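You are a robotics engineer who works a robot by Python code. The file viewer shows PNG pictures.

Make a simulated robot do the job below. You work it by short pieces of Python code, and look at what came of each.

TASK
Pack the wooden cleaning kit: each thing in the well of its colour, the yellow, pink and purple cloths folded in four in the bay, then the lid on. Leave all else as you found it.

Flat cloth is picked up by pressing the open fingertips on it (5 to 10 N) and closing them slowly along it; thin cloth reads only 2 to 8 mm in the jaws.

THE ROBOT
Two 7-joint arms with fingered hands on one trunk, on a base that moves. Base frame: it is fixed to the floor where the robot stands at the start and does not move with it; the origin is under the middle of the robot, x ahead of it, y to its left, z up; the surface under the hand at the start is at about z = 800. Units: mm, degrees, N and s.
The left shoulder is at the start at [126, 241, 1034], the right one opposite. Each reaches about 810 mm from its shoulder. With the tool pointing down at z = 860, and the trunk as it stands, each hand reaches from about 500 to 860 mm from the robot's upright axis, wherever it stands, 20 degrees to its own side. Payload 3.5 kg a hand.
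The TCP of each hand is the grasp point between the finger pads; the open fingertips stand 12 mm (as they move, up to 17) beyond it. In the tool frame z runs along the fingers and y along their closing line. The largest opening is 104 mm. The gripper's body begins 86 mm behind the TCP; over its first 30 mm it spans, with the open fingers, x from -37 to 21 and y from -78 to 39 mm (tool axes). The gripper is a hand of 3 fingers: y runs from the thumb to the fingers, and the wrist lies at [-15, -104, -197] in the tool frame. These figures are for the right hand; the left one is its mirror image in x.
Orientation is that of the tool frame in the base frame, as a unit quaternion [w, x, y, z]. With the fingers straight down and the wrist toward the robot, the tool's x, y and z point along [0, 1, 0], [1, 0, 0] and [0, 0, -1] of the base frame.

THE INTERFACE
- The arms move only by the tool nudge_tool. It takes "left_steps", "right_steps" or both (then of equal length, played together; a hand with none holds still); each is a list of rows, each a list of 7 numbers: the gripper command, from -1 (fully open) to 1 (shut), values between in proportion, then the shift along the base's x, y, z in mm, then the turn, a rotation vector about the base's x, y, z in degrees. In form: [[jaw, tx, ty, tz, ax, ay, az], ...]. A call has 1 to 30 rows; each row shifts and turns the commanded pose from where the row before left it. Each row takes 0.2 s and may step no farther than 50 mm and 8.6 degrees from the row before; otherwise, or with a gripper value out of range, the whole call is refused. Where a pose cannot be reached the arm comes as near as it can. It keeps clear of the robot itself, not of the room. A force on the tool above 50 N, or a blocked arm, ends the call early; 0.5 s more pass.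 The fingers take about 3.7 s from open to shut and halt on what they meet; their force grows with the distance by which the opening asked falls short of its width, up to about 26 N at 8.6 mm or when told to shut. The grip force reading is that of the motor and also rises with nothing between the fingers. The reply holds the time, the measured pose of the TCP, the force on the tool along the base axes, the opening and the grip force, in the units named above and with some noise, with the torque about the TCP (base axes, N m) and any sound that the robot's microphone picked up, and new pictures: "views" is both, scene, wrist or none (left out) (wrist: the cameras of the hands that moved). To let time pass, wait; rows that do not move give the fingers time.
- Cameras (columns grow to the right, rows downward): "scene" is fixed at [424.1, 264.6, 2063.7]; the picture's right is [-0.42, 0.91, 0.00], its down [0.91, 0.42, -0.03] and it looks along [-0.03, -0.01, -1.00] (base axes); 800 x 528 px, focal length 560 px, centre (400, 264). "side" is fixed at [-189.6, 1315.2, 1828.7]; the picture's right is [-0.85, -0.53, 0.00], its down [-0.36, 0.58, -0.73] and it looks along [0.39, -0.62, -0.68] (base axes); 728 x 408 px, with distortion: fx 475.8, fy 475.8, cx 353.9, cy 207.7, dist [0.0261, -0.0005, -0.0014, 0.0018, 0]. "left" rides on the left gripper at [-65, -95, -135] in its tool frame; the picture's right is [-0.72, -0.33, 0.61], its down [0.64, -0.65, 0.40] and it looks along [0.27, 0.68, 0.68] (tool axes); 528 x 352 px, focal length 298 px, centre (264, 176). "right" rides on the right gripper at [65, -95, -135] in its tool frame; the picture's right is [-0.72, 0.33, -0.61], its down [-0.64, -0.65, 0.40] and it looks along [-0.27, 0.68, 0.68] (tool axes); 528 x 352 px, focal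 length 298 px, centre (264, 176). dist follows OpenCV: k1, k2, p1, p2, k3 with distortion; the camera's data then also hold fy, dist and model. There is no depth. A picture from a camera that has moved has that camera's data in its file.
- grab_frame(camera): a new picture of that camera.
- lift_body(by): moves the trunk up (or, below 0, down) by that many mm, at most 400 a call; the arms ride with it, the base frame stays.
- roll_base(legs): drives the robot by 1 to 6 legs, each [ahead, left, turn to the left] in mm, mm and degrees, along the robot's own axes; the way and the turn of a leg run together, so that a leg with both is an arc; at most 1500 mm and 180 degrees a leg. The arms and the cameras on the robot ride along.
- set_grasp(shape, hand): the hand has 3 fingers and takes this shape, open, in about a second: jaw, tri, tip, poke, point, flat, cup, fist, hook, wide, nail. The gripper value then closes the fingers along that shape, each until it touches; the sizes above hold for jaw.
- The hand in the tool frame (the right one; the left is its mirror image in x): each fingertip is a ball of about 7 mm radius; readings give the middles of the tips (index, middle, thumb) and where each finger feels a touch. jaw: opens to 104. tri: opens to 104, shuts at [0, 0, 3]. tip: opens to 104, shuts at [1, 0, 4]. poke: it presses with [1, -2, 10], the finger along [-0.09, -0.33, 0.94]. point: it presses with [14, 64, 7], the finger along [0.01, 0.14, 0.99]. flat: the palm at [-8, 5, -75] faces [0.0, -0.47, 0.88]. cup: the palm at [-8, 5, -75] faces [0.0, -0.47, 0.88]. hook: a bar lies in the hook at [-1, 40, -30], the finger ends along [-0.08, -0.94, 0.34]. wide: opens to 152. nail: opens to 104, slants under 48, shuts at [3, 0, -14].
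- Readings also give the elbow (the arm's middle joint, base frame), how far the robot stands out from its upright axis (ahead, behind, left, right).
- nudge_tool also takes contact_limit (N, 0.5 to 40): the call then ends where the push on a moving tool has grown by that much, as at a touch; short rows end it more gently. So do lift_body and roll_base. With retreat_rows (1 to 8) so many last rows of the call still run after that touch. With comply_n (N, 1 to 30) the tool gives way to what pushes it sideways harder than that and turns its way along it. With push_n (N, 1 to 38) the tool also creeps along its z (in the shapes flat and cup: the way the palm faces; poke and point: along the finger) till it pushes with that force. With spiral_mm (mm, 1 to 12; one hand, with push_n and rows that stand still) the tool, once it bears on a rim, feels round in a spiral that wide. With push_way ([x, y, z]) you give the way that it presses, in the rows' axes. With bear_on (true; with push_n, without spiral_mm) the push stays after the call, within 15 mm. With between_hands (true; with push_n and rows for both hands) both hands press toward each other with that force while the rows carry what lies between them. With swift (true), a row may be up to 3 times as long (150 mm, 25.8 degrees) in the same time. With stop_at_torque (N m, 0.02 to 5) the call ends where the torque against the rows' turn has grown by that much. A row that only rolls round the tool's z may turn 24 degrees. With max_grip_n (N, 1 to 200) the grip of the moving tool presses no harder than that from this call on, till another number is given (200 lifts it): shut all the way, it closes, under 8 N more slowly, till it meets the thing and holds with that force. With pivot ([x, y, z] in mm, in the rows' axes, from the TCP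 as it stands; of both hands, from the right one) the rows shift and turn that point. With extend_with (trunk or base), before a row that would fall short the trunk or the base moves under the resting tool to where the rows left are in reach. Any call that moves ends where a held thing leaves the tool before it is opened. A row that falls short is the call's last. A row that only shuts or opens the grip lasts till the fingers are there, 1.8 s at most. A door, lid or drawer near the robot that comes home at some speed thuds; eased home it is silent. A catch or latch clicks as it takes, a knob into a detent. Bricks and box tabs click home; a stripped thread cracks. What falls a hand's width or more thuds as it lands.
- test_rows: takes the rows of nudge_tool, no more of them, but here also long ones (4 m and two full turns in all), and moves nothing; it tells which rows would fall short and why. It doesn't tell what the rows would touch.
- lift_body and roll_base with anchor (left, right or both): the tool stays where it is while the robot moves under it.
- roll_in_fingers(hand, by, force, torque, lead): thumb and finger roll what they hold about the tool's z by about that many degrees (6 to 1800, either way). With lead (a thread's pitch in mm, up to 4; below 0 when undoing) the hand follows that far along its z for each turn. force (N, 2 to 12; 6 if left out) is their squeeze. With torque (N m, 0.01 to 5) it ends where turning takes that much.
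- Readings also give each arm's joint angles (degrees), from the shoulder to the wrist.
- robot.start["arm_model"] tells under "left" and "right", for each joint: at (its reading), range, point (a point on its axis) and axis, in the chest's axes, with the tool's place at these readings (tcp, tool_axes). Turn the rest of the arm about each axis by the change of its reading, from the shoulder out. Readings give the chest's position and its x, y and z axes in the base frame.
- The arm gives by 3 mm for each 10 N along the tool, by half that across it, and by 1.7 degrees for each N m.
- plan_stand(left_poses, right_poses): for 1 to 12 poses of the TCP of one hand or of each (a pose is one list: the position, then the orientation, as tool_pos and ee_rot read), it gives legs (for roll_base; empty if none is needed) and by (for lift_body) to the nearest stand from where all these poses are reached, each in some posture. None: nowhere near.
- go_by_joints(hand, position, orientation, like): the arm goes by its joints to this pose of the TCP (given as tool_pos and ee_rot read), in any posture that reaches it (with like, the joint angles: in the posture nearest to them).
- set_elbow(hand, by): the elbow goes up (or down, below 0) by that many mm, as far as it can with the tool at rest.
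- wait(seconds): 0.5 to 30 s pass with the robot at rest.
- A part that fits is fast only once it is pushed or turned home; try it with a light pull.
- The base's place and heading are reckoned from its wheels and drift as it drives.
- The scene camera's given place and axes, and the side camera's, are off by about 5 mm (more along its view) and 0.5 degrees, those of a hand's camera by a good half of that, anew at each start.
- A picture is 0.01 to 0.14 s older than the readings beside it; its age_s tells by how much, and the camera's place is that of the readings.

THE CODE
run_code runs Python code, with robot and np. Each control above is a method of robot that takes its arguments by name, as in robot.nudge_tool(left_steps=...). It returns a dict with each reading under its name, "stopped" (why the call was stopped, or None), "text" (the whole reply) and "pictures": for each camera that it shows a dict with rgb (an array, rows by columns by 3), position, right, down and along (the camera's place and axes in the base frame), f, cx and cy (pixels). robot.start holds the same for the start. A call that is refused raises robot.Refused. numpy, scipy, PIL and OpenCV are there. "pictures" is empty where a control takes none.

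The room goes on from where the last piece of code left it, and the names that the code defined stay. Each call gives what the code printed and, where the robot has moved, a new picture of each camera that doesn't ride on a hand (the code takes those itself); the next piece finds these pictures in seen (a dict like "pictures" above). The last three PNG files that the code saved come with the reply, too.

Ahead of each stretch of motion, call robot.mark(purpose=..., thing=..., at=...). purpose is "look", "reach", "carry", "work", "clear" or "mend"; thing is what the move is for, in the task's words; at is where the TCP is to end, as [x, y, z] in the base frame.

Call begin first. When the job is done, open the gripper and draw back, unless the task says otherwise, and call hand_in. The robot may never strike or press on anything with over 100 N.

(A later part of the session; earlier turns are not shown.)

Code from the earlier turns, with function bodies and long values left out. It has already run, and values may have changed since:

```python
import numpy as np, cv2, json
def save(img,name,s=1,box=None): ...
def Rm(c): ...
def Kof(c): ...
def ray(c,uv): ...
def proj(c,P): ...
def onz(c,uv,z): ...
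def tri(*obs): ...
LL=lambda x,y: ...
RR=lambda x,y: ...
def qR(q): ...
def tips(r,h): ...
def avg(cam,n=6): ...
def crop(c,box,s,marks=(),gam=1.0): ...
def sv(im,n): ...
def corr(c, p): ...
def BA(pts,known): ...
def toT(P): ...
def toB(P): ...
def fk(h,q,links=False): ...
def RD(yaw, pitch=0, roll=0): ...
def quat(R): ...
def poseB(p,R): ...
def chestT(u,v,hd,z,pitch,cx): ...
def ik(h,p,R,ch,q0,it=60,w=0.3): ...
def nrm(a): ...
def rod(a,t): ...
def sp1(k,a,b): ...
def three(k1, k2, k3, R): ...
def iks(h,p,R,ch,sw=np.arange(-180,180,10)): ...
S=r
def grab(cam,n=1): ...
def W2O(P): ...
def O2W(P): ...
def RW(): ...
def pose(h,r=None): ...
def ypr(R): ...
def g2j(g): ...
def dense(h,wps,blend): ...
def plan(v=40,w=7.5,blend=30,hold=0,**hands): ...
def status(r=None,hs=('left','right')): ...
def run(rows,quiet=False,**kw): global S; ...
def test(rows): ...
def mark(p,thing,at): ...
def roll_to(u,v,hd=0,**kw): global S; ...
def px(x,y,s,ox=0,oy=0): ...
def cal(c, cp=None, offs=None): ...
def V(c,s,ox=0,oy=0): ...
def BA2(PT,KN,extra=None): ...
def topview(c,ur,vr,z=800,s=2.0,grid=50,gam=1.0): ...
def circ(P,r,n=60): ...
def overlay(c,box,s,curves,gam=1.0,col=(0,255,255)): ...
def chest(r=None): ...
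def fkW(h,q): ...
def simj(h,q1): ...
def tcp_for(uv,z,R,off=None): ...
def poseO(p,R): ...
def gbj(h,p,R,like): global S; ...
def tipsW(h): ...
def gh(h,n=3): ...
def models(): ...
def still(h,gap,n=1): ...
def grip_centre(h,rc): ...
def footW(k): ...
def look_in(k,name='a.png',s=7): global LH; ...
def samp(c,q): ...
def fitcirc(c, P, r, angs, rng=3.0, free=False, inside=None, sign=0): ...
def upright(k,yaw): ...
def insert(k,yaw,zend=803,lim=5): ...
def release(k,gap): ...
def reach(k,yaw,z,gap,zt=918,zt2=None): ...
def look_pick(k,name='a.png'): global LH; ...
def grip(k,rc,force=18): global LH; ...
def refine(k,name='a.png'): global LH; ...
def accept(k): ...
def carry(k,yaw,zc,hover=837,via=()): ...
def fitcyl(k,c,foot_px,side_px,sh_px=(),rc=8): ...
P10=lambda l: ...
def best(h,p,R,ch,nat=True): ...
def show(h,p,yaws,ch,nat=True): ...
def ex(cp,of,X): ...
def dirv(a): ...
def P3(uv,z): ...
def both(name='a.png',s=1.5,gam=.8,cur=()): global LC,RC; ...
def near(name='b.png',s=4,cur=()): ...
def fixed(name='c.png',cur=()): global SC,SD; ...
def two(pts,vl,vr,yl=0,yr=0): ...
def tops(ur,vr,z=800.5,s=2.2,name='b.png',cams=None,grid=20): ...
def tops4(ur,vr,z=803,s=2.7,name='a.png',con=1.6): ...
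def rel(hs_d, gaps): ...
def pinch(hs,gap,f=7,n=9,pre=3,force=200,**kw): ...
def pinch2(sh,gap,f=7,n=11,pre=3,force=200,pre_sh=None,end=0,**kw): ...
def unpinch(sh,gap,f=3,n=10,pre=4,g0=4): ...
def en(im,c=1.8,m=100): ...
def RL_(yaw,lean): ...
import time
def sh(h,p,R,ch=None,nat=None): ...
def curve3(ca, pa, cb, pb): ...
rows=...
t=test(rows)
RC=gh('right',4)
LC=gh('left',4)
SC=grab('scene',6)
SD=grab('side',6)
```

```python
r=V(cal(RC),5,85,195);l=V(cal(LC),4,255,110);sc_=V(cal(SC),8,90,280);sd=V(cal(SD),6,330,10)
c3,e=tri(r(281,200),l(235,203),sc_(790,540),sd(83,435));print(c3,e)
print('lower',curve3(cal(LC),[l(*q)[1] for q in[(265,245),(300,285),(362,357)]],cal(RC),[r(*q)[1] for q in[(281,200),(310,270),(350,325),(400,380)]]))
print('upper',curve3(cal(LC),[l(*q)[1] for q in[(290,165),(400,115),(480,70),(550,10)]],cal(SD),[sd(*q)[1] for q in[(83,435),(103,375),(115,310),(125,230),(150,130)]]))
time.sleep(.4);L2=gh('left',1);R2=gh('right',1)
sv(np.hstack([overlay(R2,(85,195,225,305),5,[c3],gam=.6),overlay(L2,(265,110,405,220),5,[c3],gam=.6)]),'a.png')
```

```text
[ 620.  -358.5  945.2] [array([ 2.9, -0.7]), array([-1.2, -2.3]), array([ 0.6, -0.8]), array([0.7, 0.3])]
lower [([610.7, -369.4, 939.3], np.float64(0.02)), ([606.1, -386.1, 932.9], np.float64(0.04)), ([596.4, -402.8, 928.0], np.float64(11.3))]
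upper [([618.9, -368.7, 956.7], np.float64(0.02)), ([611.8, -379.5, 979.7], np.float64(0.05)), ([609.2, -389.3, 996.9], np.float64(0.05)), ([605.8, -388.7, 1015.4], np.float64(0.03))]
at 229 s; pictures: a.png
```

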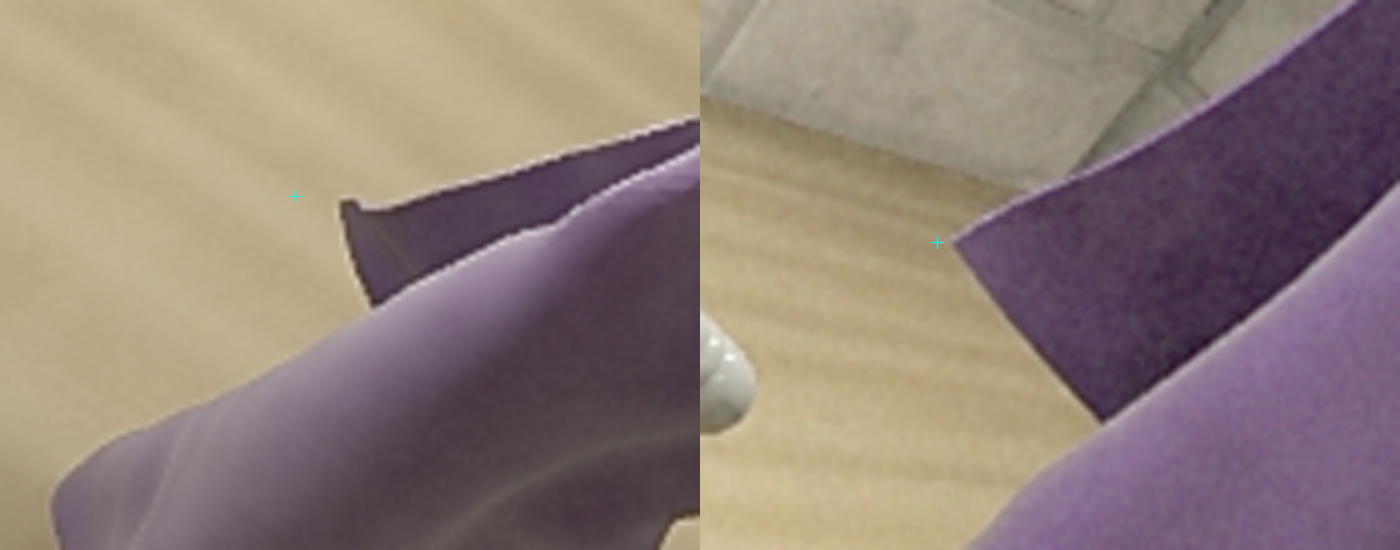

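```python
c3=np.array([619,-365,944.]);RG=RD(-24,0,-68);G=c3-RG@[14,0,-13]
pre=G-RG[:,2]*42
rows=plan(left=[(pre-RG[:,2]*22-RG[:,1]*10,RG,38),(pre,)],v=[24,14],blend=15,hold=1);t=test(rows);print(G,pre,t)
if 'short' not in t:
    mark('mend','purple cloth corner',G);run(rows)
A=[];
for i in range(3): A.append((gh('left',1),gh('right',1)));time.sleep(.2)
sv(np.vstack([np.hstack([overlay(R_,(85,195,225,265),5,[c3],gam=.6),overlay(L_,(240,150,380,220),5,[c3],gam=.6)]) for L_,R_ in A]),'a.png')
```

```text
[ 612.  -380.8  952.1] [ 627.8 -345.2  967.8] every row is in reach
left fingertips at the last pose, as now bent (base frame): [[745.0, -47.0, 972.0], [745.0, -40.0, 956.0], [670.0, -45.0, 966.0]]
left [ 627.4 -345.4  967.7] ypr [-24.2   0.1 -68.2] gap 38.2 grip 0.1 F [ 2.3 -1.3  2.5] q [59, 22, -70, 62, 134, -37, -10] el [ 381.   16. 1096.]
  t 230.5 stopped: None ["left joints allow a turn about the tool's z of: [30.0, -100.0]"]
at 231 s; pictures: scene, side, a.png
```

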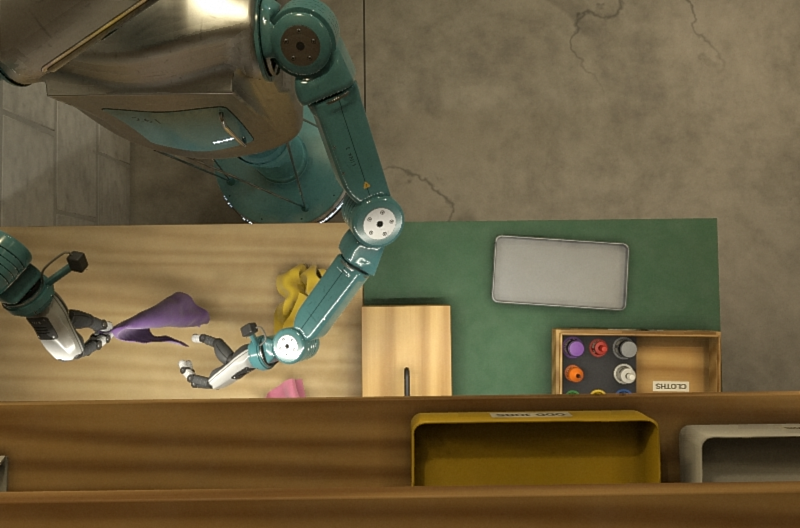

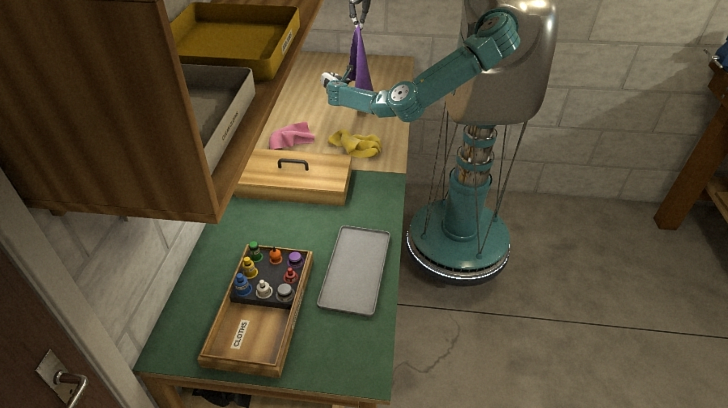

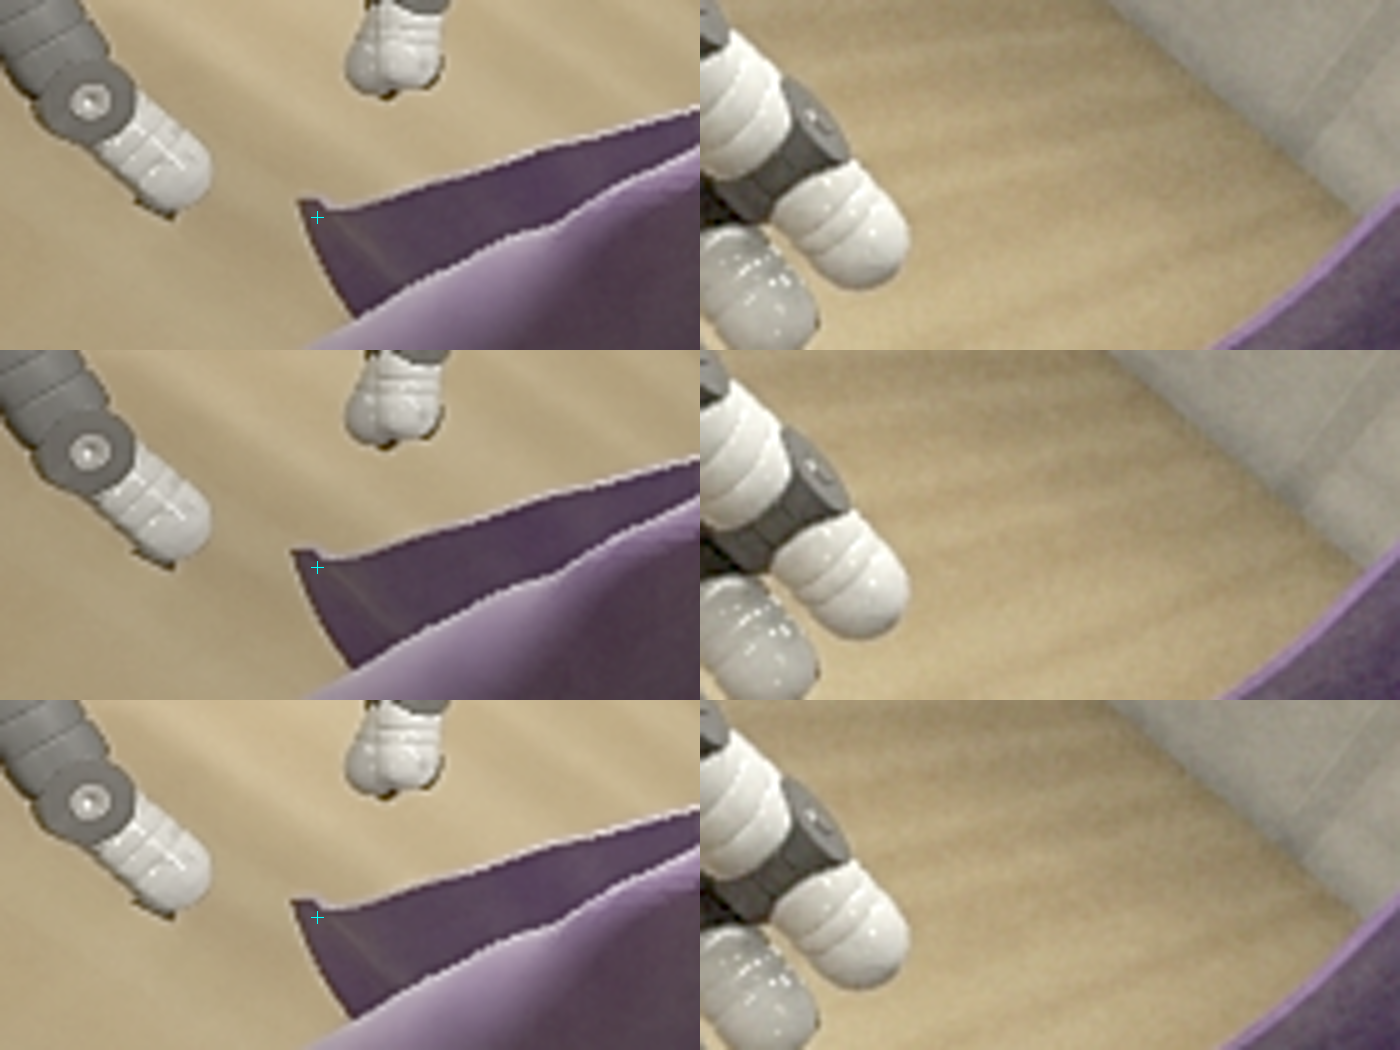

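```python
ZB={}
def zoom(P,cams=None,hw=(60,60,25,25),size=600,name='a.png',gam=.6,cur=None,new=True):
    # crops round a table-frame point; Z(i,x,y) turns a pixel of the sheet's panel i into an observation
    global LC,RC,SC,SD
    if new: LC,RC,SC,SD=gh('left',2),gh('right',2),grab('scene',3),grab('side',3)
    ims=[];ZB.clear()
    for i,(c,h) in enumerate(zip(cams or (LC,RC,SC,SD),hw)):
        q=proj(cal(c),np.array(P,float));H,W=c['rgb'].shape[:2]
        x0=int(np.clip(q[0]-h,0,W-2*h));y0=int(np.clip(q[1]-h,0,H-2*h));s=size/(2*h)
        ims.append(cv2.resize(overlay(c,(x0,y0,x0+2*h,y0+2*h),s,[P] if cur is None else cur,gam=gam),(size,size)));ZB[i]=(cal(c),s,x0,y0)
    ZB['size']=size
    sv(np.vstack([np.hstack(ims[:2]),np.hstack(ims[2:])]) if len(ims)==4 else np.hstack(ims),name)
def Z(x,y):
    n=ZB['size'];i=int(x//n)+(2*int(y//n));c,s,x0,y0=ZB[i];return c,px(x%n,y%n,s,x0,y0)
zoom(c3,size=500)
```

```text
at 231 s; pictures: a.png
```

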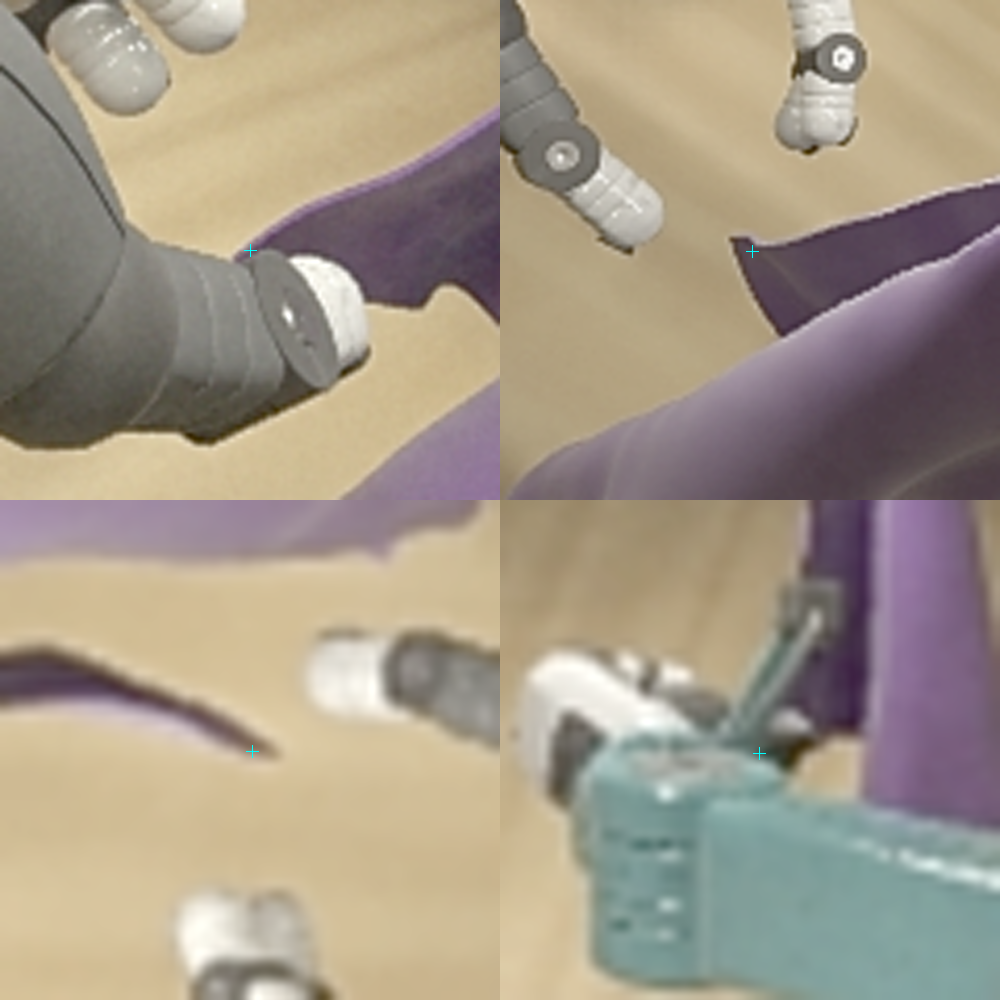

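```python
c3,e=tri(Z(234,262),Z(730,238),Z(282,758));print(c3,e)
G=c3-RG@[14,0,-13]+RG[:,1]*-2
rows=plan(left=[(G,RG,26)],v=13);rows['left_steps']+=[[1.,0,0,0,0,0,0]]*2
mark('mend','purple cloth corner',G);run(rows,max_grip_n=18)
print(S['left_fingertips']);zoom(G,size=500)
```

```text
[ 619.  -358.5  945.4] [array([-0.8, -0.6]), array([ 0.5, -0.2]), array([ 0.1, -0.6])]
left [ 610.7 -373.3  953.4] ypr [-23.7  -0.1 -67.7] gap 0.0 grip 18.2 F [ 1.9 -2.3  2.8] q [57, 20, -72, 65, 132, -31, -7] el [ 378.    7. 1087.]
  t 234.1 stopped: None ['left_mean force: [2.26, 0.25, 3.19]', 'right_mean force: [0.74, 0.35, -0.37]', "left joints allow a turn about the tool's z of: [30.0, -100.0]"]
[[-6.4, 2.1, 3.6], [10.7, 1.9, 3.5], [2.1, -7.4, 3.5]]
at 235 s; pictures: scene, side, a.png
```

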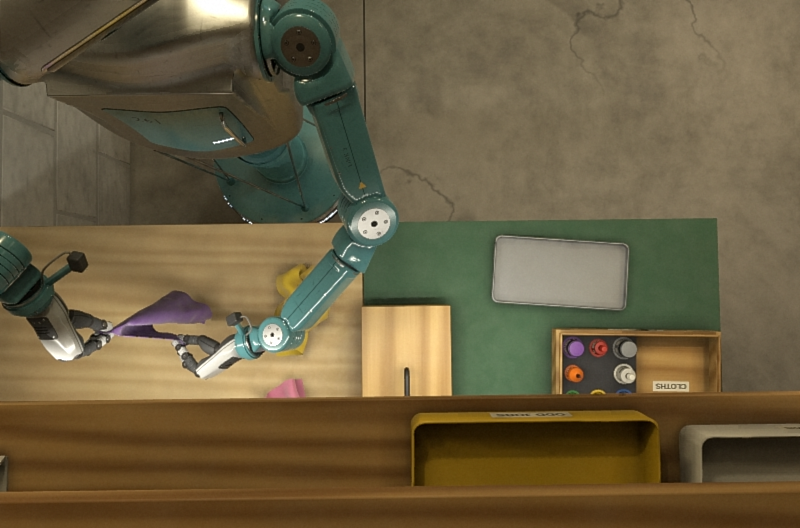

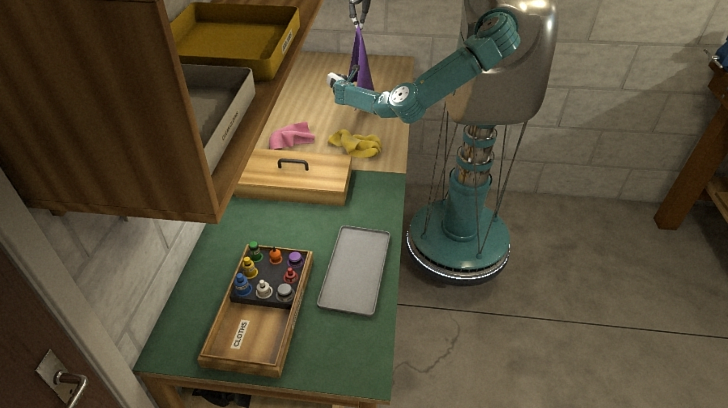

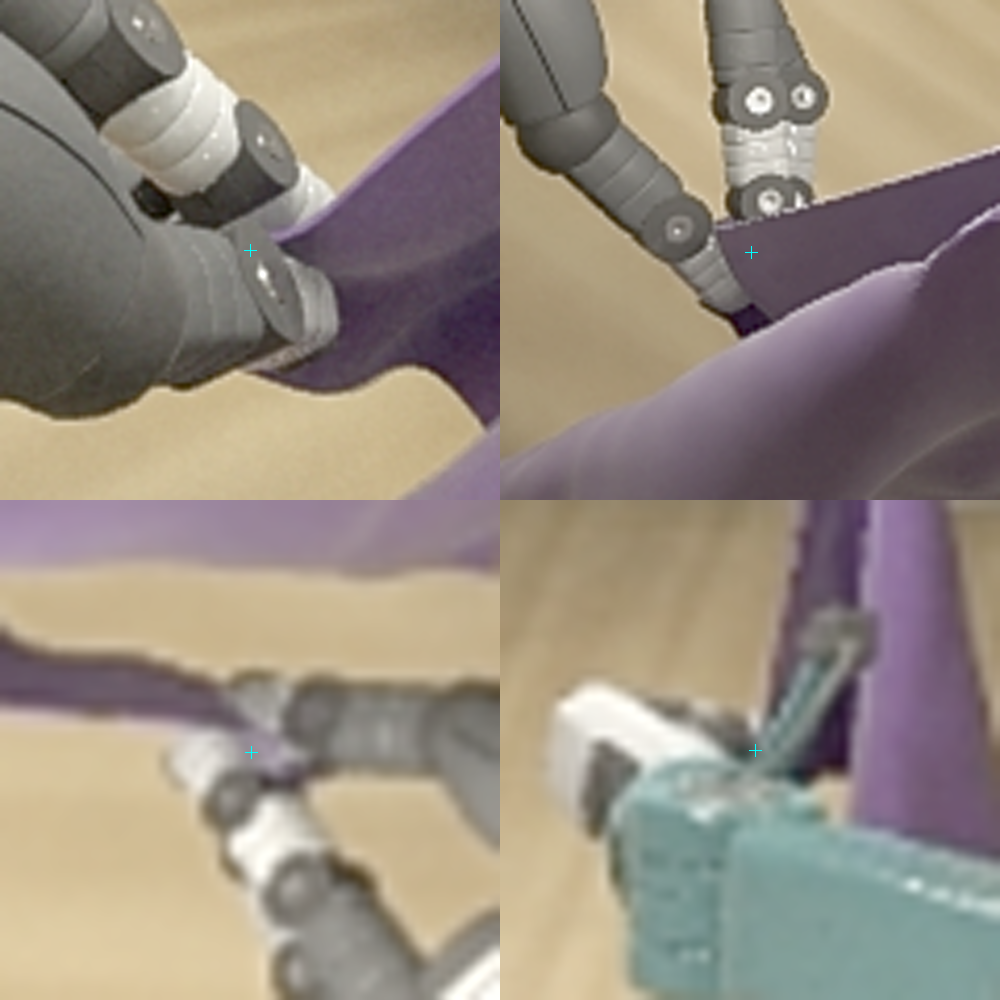

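```python
for v in(-520,-600,-680):
    for pt in(60,75,90): sh('right',[346,v,800],RD(0,pt))
for y in(90,70):sh('right',[560,-480,815],RD(y),nat=True)
for y in(0,-20):sh('right',[455,-600,815],RD(y),nat=True)
for p in([520,1065],[540,1030],[650,930],[530,825]):
    for pt in(0,20):
        sh('left',[p[0],-375,p[1]],RD(0,pt),nat=True);sh('right',[p[0],-583,p[1]],RD(0,pt),nat=True)
```

```text
right [ 346 -520  800] [ 0. 60.  0.] 35 20 [-20.0, 35.0, -56.0, 89.0, -117.0, -77.0, 137.0] [48.0, -705.0, 1018.0]
   right [ 346 -520  800] [ 0. 75.  0.] 33 0 [-26.0, 14.0, -27.0, 69.0, 27.0, 82.0, -19.0] [15.0, -613.0, 994.0]
code93:2: UserWarning: Gimbal lock detected. Setting third angle to zero since it is not possible to uniquely determine all angles.
  for pt in(60,75,90): sh('right',[346,v,800],RD(0,pt))
   right [ 346 -520  800] [ 0. 90.  0.] 8 -10 [-13.0, 1.0, -7.0, 39.0, 5.0, 106.0, -4.0] [77.0, -552.0, 965.0]
   right [ 346 -600  800] [ 0. 60.  0.] 33 120 [-32.0, 35.0, -33.0, 88.0, 52.0, 69.0, -27.0] [10.0, -715.0, 1044.0]
   right [ 346 -600  800] [ 0. 75.  0.] 35 80 [-29.0, 14.0, -9.0, 67.0, 17.0, 80.0, -3.0] [4.0, -620.0, 1001.0]
   right [ 346 -600  800] [ 0. 90.  0.] 7 40 [-12.0, 3.0, 11.0, 36.0, -4.0, 107.0, 9.0] [84.0, -575.0, 965.0]
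   right [ 346 -680  800] [ 0. 60.  0.] 28 70 [-36.0, 6.0, 21.0, 82.0, -11.0, 57.0, 25.0] [-32.0, -593.0, 1018.0]
   right [ 346 -680  800] [ 0. 75.  0.] 33 80 [-27.0, 14.0, 6.0, 60.0, 8.0, 82.0, 13.0] [16.0, -631.0, 998.0]
   right [346, -680, 800] [ 0. 90.  0.] None
   right [ 560 -480  815] [90. -0.  0.] 35 40 [35.0, 24.0, -31.0, 74.0, 69.0, -79.0, -74.0] [307.0, -662.0, 1030.0]
   right [ 560 -480  815] [70. -0.  0.] 45 40 [28.0, 27.0, -28.0, 85.0, 62.0, -70.0, -52.0] [274.0, -675.0, 1017.0]
   right [ 455 -600  815] [ 0. -0.  0.] 21 40 [-14.0, 30.0, -6.0, 123.0, 12.0, -62.0, 23.0] [85.0, -702.0, 1004.0]
   right [ 455 -600  815] [-20.  -0.   0.] 20 40 [-10.0, 32.0, -16.0, 124.0, -3.0, -73.0, 52.0] [103.0, -706.0, 1003.0]
   left [ 520 -375 1065] [ 0. -0.  0.] 24 110 [108.0, 2.0, -101.0, 105.0, 63.0, -86.0, 107.0] [439.0, -87.0, 1321.0]
   right [ 520 -583 1065] [ 0. -0.  0.] 8 50 [35.0, 49.0, -17.0, 135.0, 45.0, -103.0, 44.0] [271.0, -775.0, 1100.0]
   left [ 520 -375 1065] [ 0. 20.  0.] 18 120 [111.0, -4.0, -111.0, 115.0, 47.0, -94.0, 125.0] [432.0, -119.0, 1334.0]
   right [520, -583, 1065] [ 0. 20.  0.] None
   left [ 540 -375 1030] [ 0. -0.  0.] 25 100 [97.0, 3.0, -98.0, 101.0, 54.0, -88.0, 101.0] [445.0, -83.0, 1266.0]
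   right [ 540 -583 1030] [ 0. -0.  0.] 13 50 [32.0, 47.0, -19.0, 130.0, 39.0, -97.0, 41.0] [264.0, -767.0, 1085.0]
   left [ 540 -375 1030] [ 0. 20.  0.] 19 110 [100.0, -2.0, -109.0, 110.0, 36.0, -96.0, 118.0] [443.0, -106.0, 1276.0]
   right [ 540 -583 1030] [ 0. 20.  0.] 2 40 [8.0, 38.0, -5.0, 141.0, 17.0, -81.0, 32.0] [187.0, -736.0, 1024.0]
   left [ 650 -375  930] [ 0. -0.  0.] 20 80 [75.0, -2.0, -88.0, 68.0, 35.0, -74.0, 77.0] [426.0, -109.0, 1161.0]
   right [ 650 -583  930] [ 0. -0.  0.] 37 40 [35.0, 32.0, -24.0, 98.0, 26.0, -78.0, 25.0] [298.0, -700.0, 1046.0]
   left [ 650 -375  930] [ 0. 20.  0.] 23 70 [63.0, 1.0, -85.0, 79.0, 2.0, -78.0, 85.0] [401.0, -94.0, 1105.0]
   right [ 650 -583  930] [ 0. 20.  0.] 36 40 [19.0, 33.0, -19.0, 108.0, 10.0, -57.0, 31.0] [234.0, -707.0, 1017.0]
   left [ 530 -375  825] [ 0. -0.  0.] 24 60 [51.0, 2.0, -85.0, 84.0, 9.0, -83.0, 84.0] [360.0, -89.0, 1051.0]
   right [ 530 -583  825] [ 0. -0.  0.] 31 40 [4.0, 32.0, -16.0, 112.0, 14.0, -66.0, 28.0] [168.0, -705.0, 1000.0]
   left [ 530 -375  825] [ 0. 20.  0.] 25 50 [39.0, 2.0, -85.0, 86.0, -23.0, -82.0, 88.0] [313.0, -87.0, 1011.0]
   right [ 530 -583  825] [ 0. 20.  0.] 29 40 [-10.0, 30.0, -14.0, 114.0, -7.0, -40.0, 38.0] [104.0, -697.0, 998.0]
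at 235 s; pictures: none, as the robot has not moved
```

```python
def sim2d(paths,Lg,mu,mu2=.8,L=228.,N=20,th=1.4,speed=90.,wall=None,snap=8):
    # paths: (B,K,3) x, height, pitch of the hand; clamped strip of length L hanging from it
    paths=np.array(paths,float);B=len(paths);Lg=np.broadcast_to(Lg,B).astype(float);mu=np.broadcast_to(mu,B).astype(float)
    ds=L/N;g=9810.;dt=4e-4;ks=3e6;kb=(g/ds*Lg**3/ds)[:,None];kc=1.5e6
    seg=np.linalg.norm(np.diff(paths[...,:2],axis=1),axis=2).max(0);T=np.r_[0,np.cumsum(seg)]/speed+.3;n=int((T[-1]+.6)/dt)
    ts=np.arange(n)*dt;H=np.array([[np.interp(ts,T,paths[b,:,i]) for i in range(3)] for b in range(B)]).transpose(2,0,1)
    x=paths[:,0,None,:2]+np.c_[np.zeros(N+2),-ds*np.arange(-1,N+1)][None];v=np.zeros_like(x);an=x[...,0].copy();out=[]
    I,J=np.triu_indices(N+2,0);M=np.arange(N+2)[:,None]<np.arange(N+1)[None]-1
    for k in range(n):
        h=H[k];a=np.radians(h[:,2]);x[:,1]=h[:,:2];x[:,0]=h[:,:2]+ds*np.c_[-np.sin(a),np.cos(a)]
        e=np.diff(x,axis=1);l=np.linalg.norm(e,axis=2);t=e/l[...,None];F=np.zeros_like(x);F[...,1]-=g
        f=(ks*(l-ds)+200*(np.diff(v,axis=1)*t).sum(2))[...,None]*t;F[:,:-1]+=f;F[:,1:]-=f
        ang=np.arctan2(t[:,:-1,0]*t[:,1:,1]-t[:,:-1,1]*t[:,1:,0],(t[:,:-1]*t[:,1:]).sum(2));m=kb*ang
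        nn=np.stack([-t[...,1],t[...,0]],2)/l[...,None];f1=m[...,None]*nn[:,:-1];f2=m[...,None]*nn[:,1:]
        F[:,:-2]-=f1;F[:,1:-1]+=f1+f2;F[:,2:]-=f2
        fn=np.maximum(0,kc*(th/2-x[...,1])-300*v[...,1]*(x[...,1]<th/2));ft=-kc*.3*(x[...,0]-an);lim=mu[:,None]*fn;ft=np.clip(ft,-lim,lim);an=x[...,0]+ft/(kc*.3)
        F[...,1]+=fn;F[...,0]+=ft
        if k%5==0:
            d=x[:,:,None]-x[:,None,:-1];s=np.clip((d*t[:,None]).sum(3)/l[:,None],0,1);r_=d-s[...,None]*e[:,None];dd=np.linalg.norm(r_,axis=3);dd=np.where(M,dd,99);j=dd.argmin(2);bi=np.arange(B)[:,None];act=dd.min(2)<th+2
        if act.any():
            tj=t[bi,j];d=x-x[bi,j];s=np.clip((d*tj).sum(2)/l[bi,j],0,1);up=np.stack([-tj[...,1],tj[...,0]],2);up*=np.sign(up[...,1:]+1e-9);pen=np.where(act,th-(d*up).sum(2),-1)
            vr=v-(v[bi,j]*(1-s[...,None])+v[bi,j+1]*s[...,None]);fn=np.maximum(0,kc*.5*pen-200*(vr*up).sum(2)*(pen>0))*(pen>0);vt=(vr*tj).sum(2)
            fc=fn[...,None]*up-(np.sign(vt)*np.minimum(mu2*fn,np.abs(vt)*800))[...,None]*tj;F+=fc
            np.add.at(F,(bi,j),-fc*(1-s[...,None]));np.add.at(F,(bi,j+1),-fc*s[...,None])
        v+=dt*(F-5*v);v[:,:2]=0;x+=dt*v
        if k%(n//snap)==0 or k==n-1: out.append(x.copy())
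    return np.array(out)
def draw2d(out,name='a.png',x0=-60,s=1.6,cols=3,W=260,Hh=190):
    ims=[]
    for b in range(out.shape[1]):
        im=np.full((int(Hh*s),int(W*s),3),255,np.uint8)
        for i,x in enumerate(out[:,b]):
            c=(255,0,0) if i==len(out)-1 else (150,150,200)
            cv2.polylines(im,[(np.c_[(x[:,0]-x0)*s,(Hh-8-x[:,1])*s]*16).astype(np.int32)],False,c,1,cv2.LINE_AA,4)
        cv2.rectangle(im,(0,0),im.shape[1::-1],(0,0,0));ims.append(im)
    sv(np.vstack([np.hstack(ims[i:i+cols]) for i in range(0,len(ims),cols)]),name)
t0=time.time();P=[];Ls=[];ms=[]
for Lg_ in(10,14):
  for m_ in(.2,.4):
    for path in([(-15,240,0),(5,222,0),(132,108,0),(85,72,10),(40,35,20),(16,16,25)],[(-15,240,0),(5,222,0),(140,100,0),(105,70,10),(50,40,20),(16,16,25)],[(-15,240,0),(5,222,0),(150,95,0),(120,70,10),(55,45,20),(16,16,25)]):
        P.append(path);Ls.append(Lg_);ms.append(m_)
out=sim2d(P,Ls,ms,snap=14);print(time.time()-t0)
for b in range(len(P)): print(Ls[b],ms[b],b%3,'free edge',out[-1,b,-1].round(),'fold',out[-1,b,:,0].max().round(),'loop h',out[-1,b,6:,1].max().round())
draw2d(out)
```

```text
4.628689289093018
10 0.2 0 free edge [-5.  1.] fold 103.0 loop h 10.0
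10 0.2 1 free edge [-5.  1.] fold 102.0 loop h 10.0
10 0.2 2 free edge [1. 1.] fold 102.0 loop h 12.0
10 0.4 0 free edge [-10.   1.] fold 103.0 loop h 3.0
10 0.4 1 free edge [-9.  1.] fold 104.0 loop h 4.0
10 0.4 2 free edge [-3.  1.] fold 102.0 loop h 11.0
14 0.2 0 free edge [40.  1.] fold 113.0 loop h 12.0
14 0.2 1 free edge [39.  1.] fold 113.0 loop h 11.0
14 0.2 2 free edge [38.  1.] fold 113.0 loop h 12.0
14 0.4 0 free edge [-16.   1.] fold 109.0 loop h 11.0
14 0.4 1 free edge [-16.   1.] fold 109.0 loop h 11.0
14 0.4 2 free edge [-15.   1.] fold 110.0 loop h 11.0
at 235 s; pictures: a.png
```

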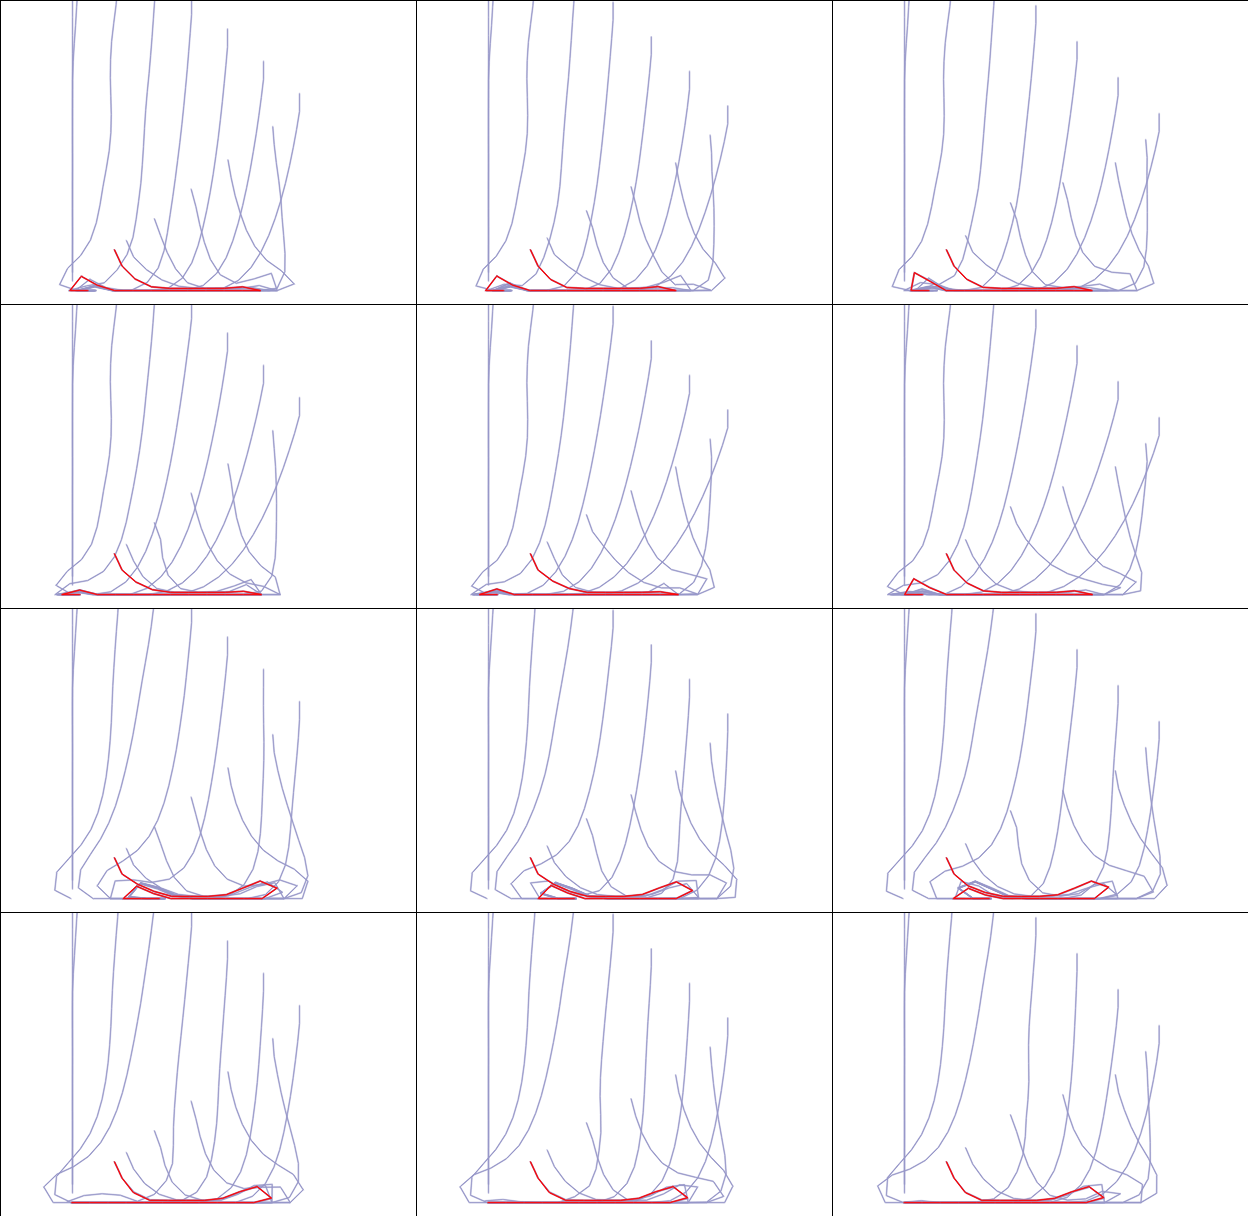

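```python
P=[];Ls=[];ms=[]
for Lg_ in(10,14):
  for m_ in(.2,.4):
    for path in([(-70,235,0),(-45,229,0),(10,205,0),(135,108,0),(85,72,0),(40,37,0),(18,18,0)],[(-70,235,0),(-45,229,0),(20,205,0),(150,100,0),(105,70,0),(50,42,0),(18,18,0)],[(-70,235,0),(-45,229,0),(20,205,0),(135,118,0),(70,75,0),(30,40,0),(18,18,0)]):
        P.append(path);Ls.append(Lg_);ms.append(m_)
out=sim2d(P,Ls,ms,snap=14)
for b in range(len(P)): print(Ls[b],ms[b],b%3,'free edge',out[-1,b,-1].round(),'fold',out[-1,b,:,0].max().round(),'loop h',out[-1,b,6:,1].max().round())
draw2d(out,x0=-80)
rows=plan(left=[([625,-350,990],RD(-18,0,-48)),([650,-340,1030],RD(-8,0,-22)),([680,-340,1052],RD(0,0,-3))],right=[([590,-465,1125],RD(0,0,10)),([640,-522,1085],RD(0,0,6)),([680,-544,1052],RD(0,0,3))],v=[18,18,14],w=6,blend=25,hold=2)
t=test(rows);print(len(rows['left_steps']),t)
def sep(rows):
    a=pose('left')[0]+np.cumsum(np.array(rows['left_steps'])[:,1:4]@RW(),0);b=pose('right')[0]+np.cumsum(np.array(rows['right_steps'])[:,1:4]@RW(),0);return np.linalg.norm(a-b,axis=1).round()
print(sep(rows))
```

```text
10 0.2 0 free edge [-34.   1.] fold 103.0 loop h 3.0
10 0.2 1 free edge [-34.   1.] fold 103.0 loop h 3.0
10 0.2 2 free edge [-12.   1.] fold 113.0 loop h 3.0
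10 0.4 0 free edge [-31.   1.] fold 105.0 loop h 2.0
10 0.4 1 free edge [-32.   1.] fold 105.0 loop h 2.0
10 0.4 2 free edge [-21.   1.] fold 104.0 loop h 6.0
14 0.2 0 free edge [-21.   1.] fold 104.0 loop h 11.0
14 0.2 1 free edge [-14.   1.] fold 110.0 loop h 11.0
14 0.2 2 free edge [-12.   1.] fold 110.0 loop h 12.0
14 0.4 0 free edge [-31.   1.] fold 99.0 loop h 12.0
14 0.4 1 free edge [-23.   1.] fold 103.0 loop h 12.0
14 0.4 2 free edge [-22.   1.] fold 104.0 loop h 11.0
16 every row is in reach
left fingertips at the last pose, as now bent (base frame): [[757.0, -19.0, 1048.0], [750.0, -4.0, 1047.0], [745.0, -16.0, 1048.0]]
right fingertips at the last pose, as now bent (base frame): [[845.0, -194.0, 1047.0], [844.0, -211.0, 1048.0], [836.0, -203.0, 1048.0]]
[192. 185. 181. 178. 177. 177. 179. 183. 188. 191. 194. 198. 202. 204. 204. 204.]
at 235 s; pictures: scene, side, a.png
```

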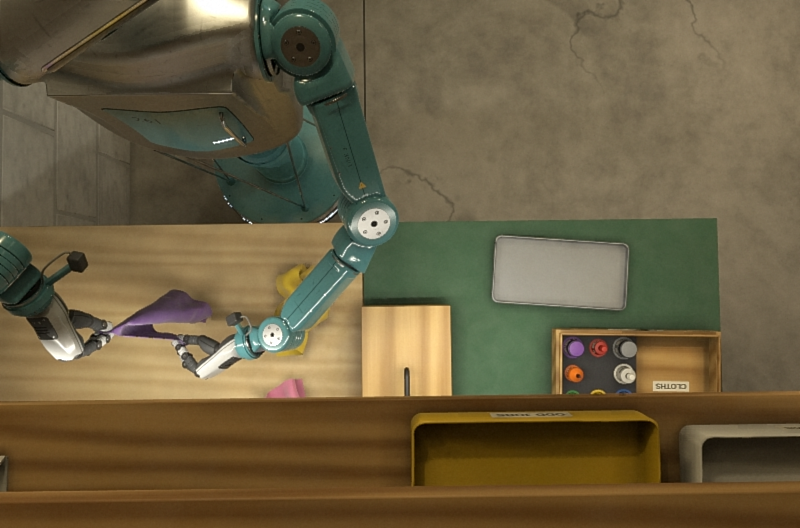

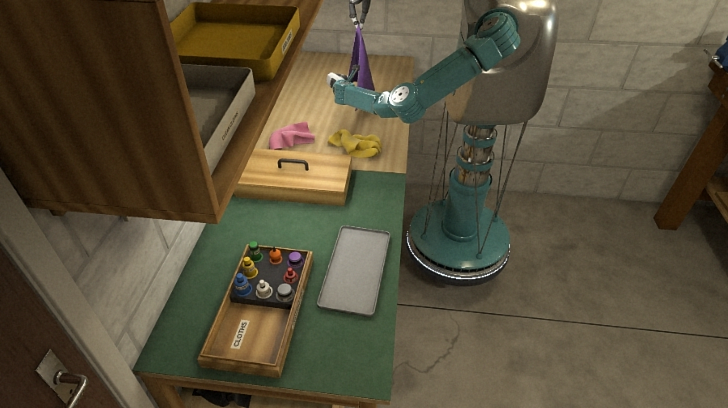

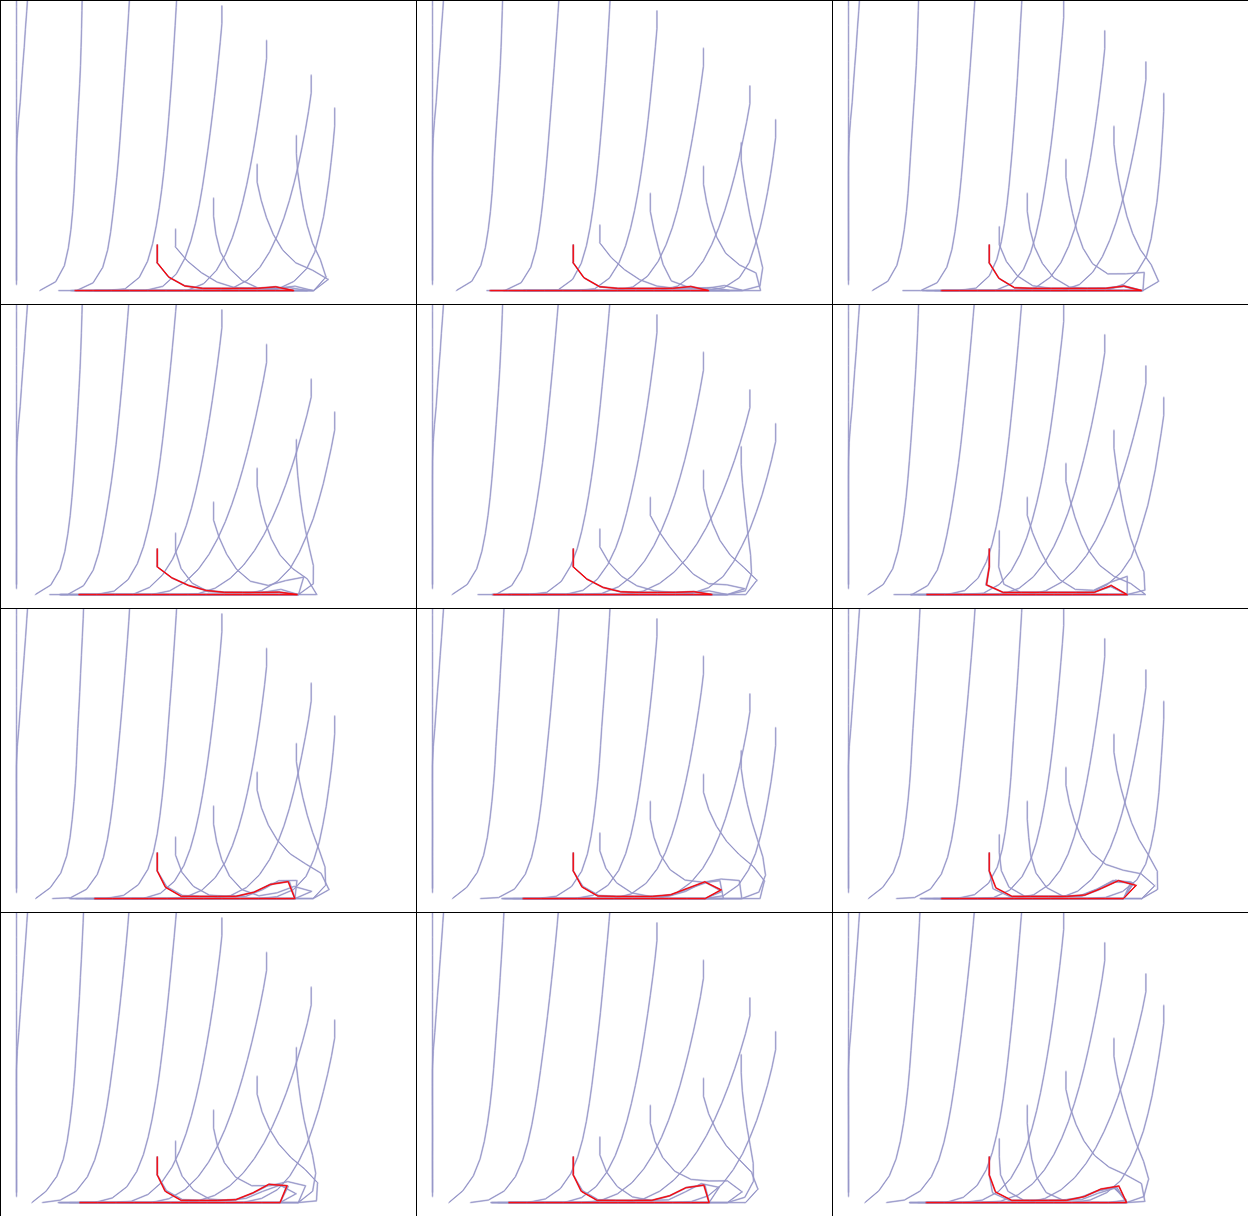

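```python
rows=plan(left=[([622,-342,1000],RD(-18,0,-48)),([650,-335,1040],RD(-8,0,-22)),([685,-338,1052],RD(0,0,-3))],right=[([590,-470,1135],RD(0,0,10)),([640,-525,1088],RD(0,0,6)),([685,-543,1052],RD(0,0,3))],v=[18,18,12],w=6,blend=25,hold=2)
t=test(rows);print(len(rows['left_steps']),t,sep(rows))
if 'short' not in t:
    mark('work','purple cloth',[685,-338,1052]);run(rows)
both();fixed()
```

```text
17 every row is in reach
left fingertips at the last pose, as now bent (base frame): [[761.0, -15.0, 1048.0], [753.0, 0.0, 1047.0], [749.0, -12.0, 1048.0]]
right fingertips at the last pose, as now bent (base frame): [[849.0, -191.0, 1047.0], [848.0, -208.0, 1047.0], [840.0, -200.0, 1048.0]] [192. 187. 185. 184. 184. 184. 186. 189. 193. 196. 198. 200. 202. 204. 205. 205. 205.]
left [ 685.  -337.8 1051.9] ypr [-0.1  0.2 -3. ] gap 0.0 grip 17.8 F [0.1 0.2 0.1] q [91, 6, -86, 73, 51, -76, 72] el [ 444.  -67. 1241.]
right [ 685.1 -542.6 1051.9] ypr [-0.2 -0.1  2.7] gap 0.0 grip 17.7 F [-0.1  0.4  0.5] q [76, 44, -65, 94, 52, -75, 48] el [ 370. -742. 1195.]
  t 239.4 stopped: None ['left_mean force: [0.24, 0.26, -0.14]', 'right_mean force: [-0.06, 0.49, 0.25]', "left joints allow a turn about the tool's z of: [90.0, -50.0]", "right joints allow a turn about the tool's z of: [110.0, -90.0]"]
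at 241 s; pictures: scene, side, a.png, c.png
```

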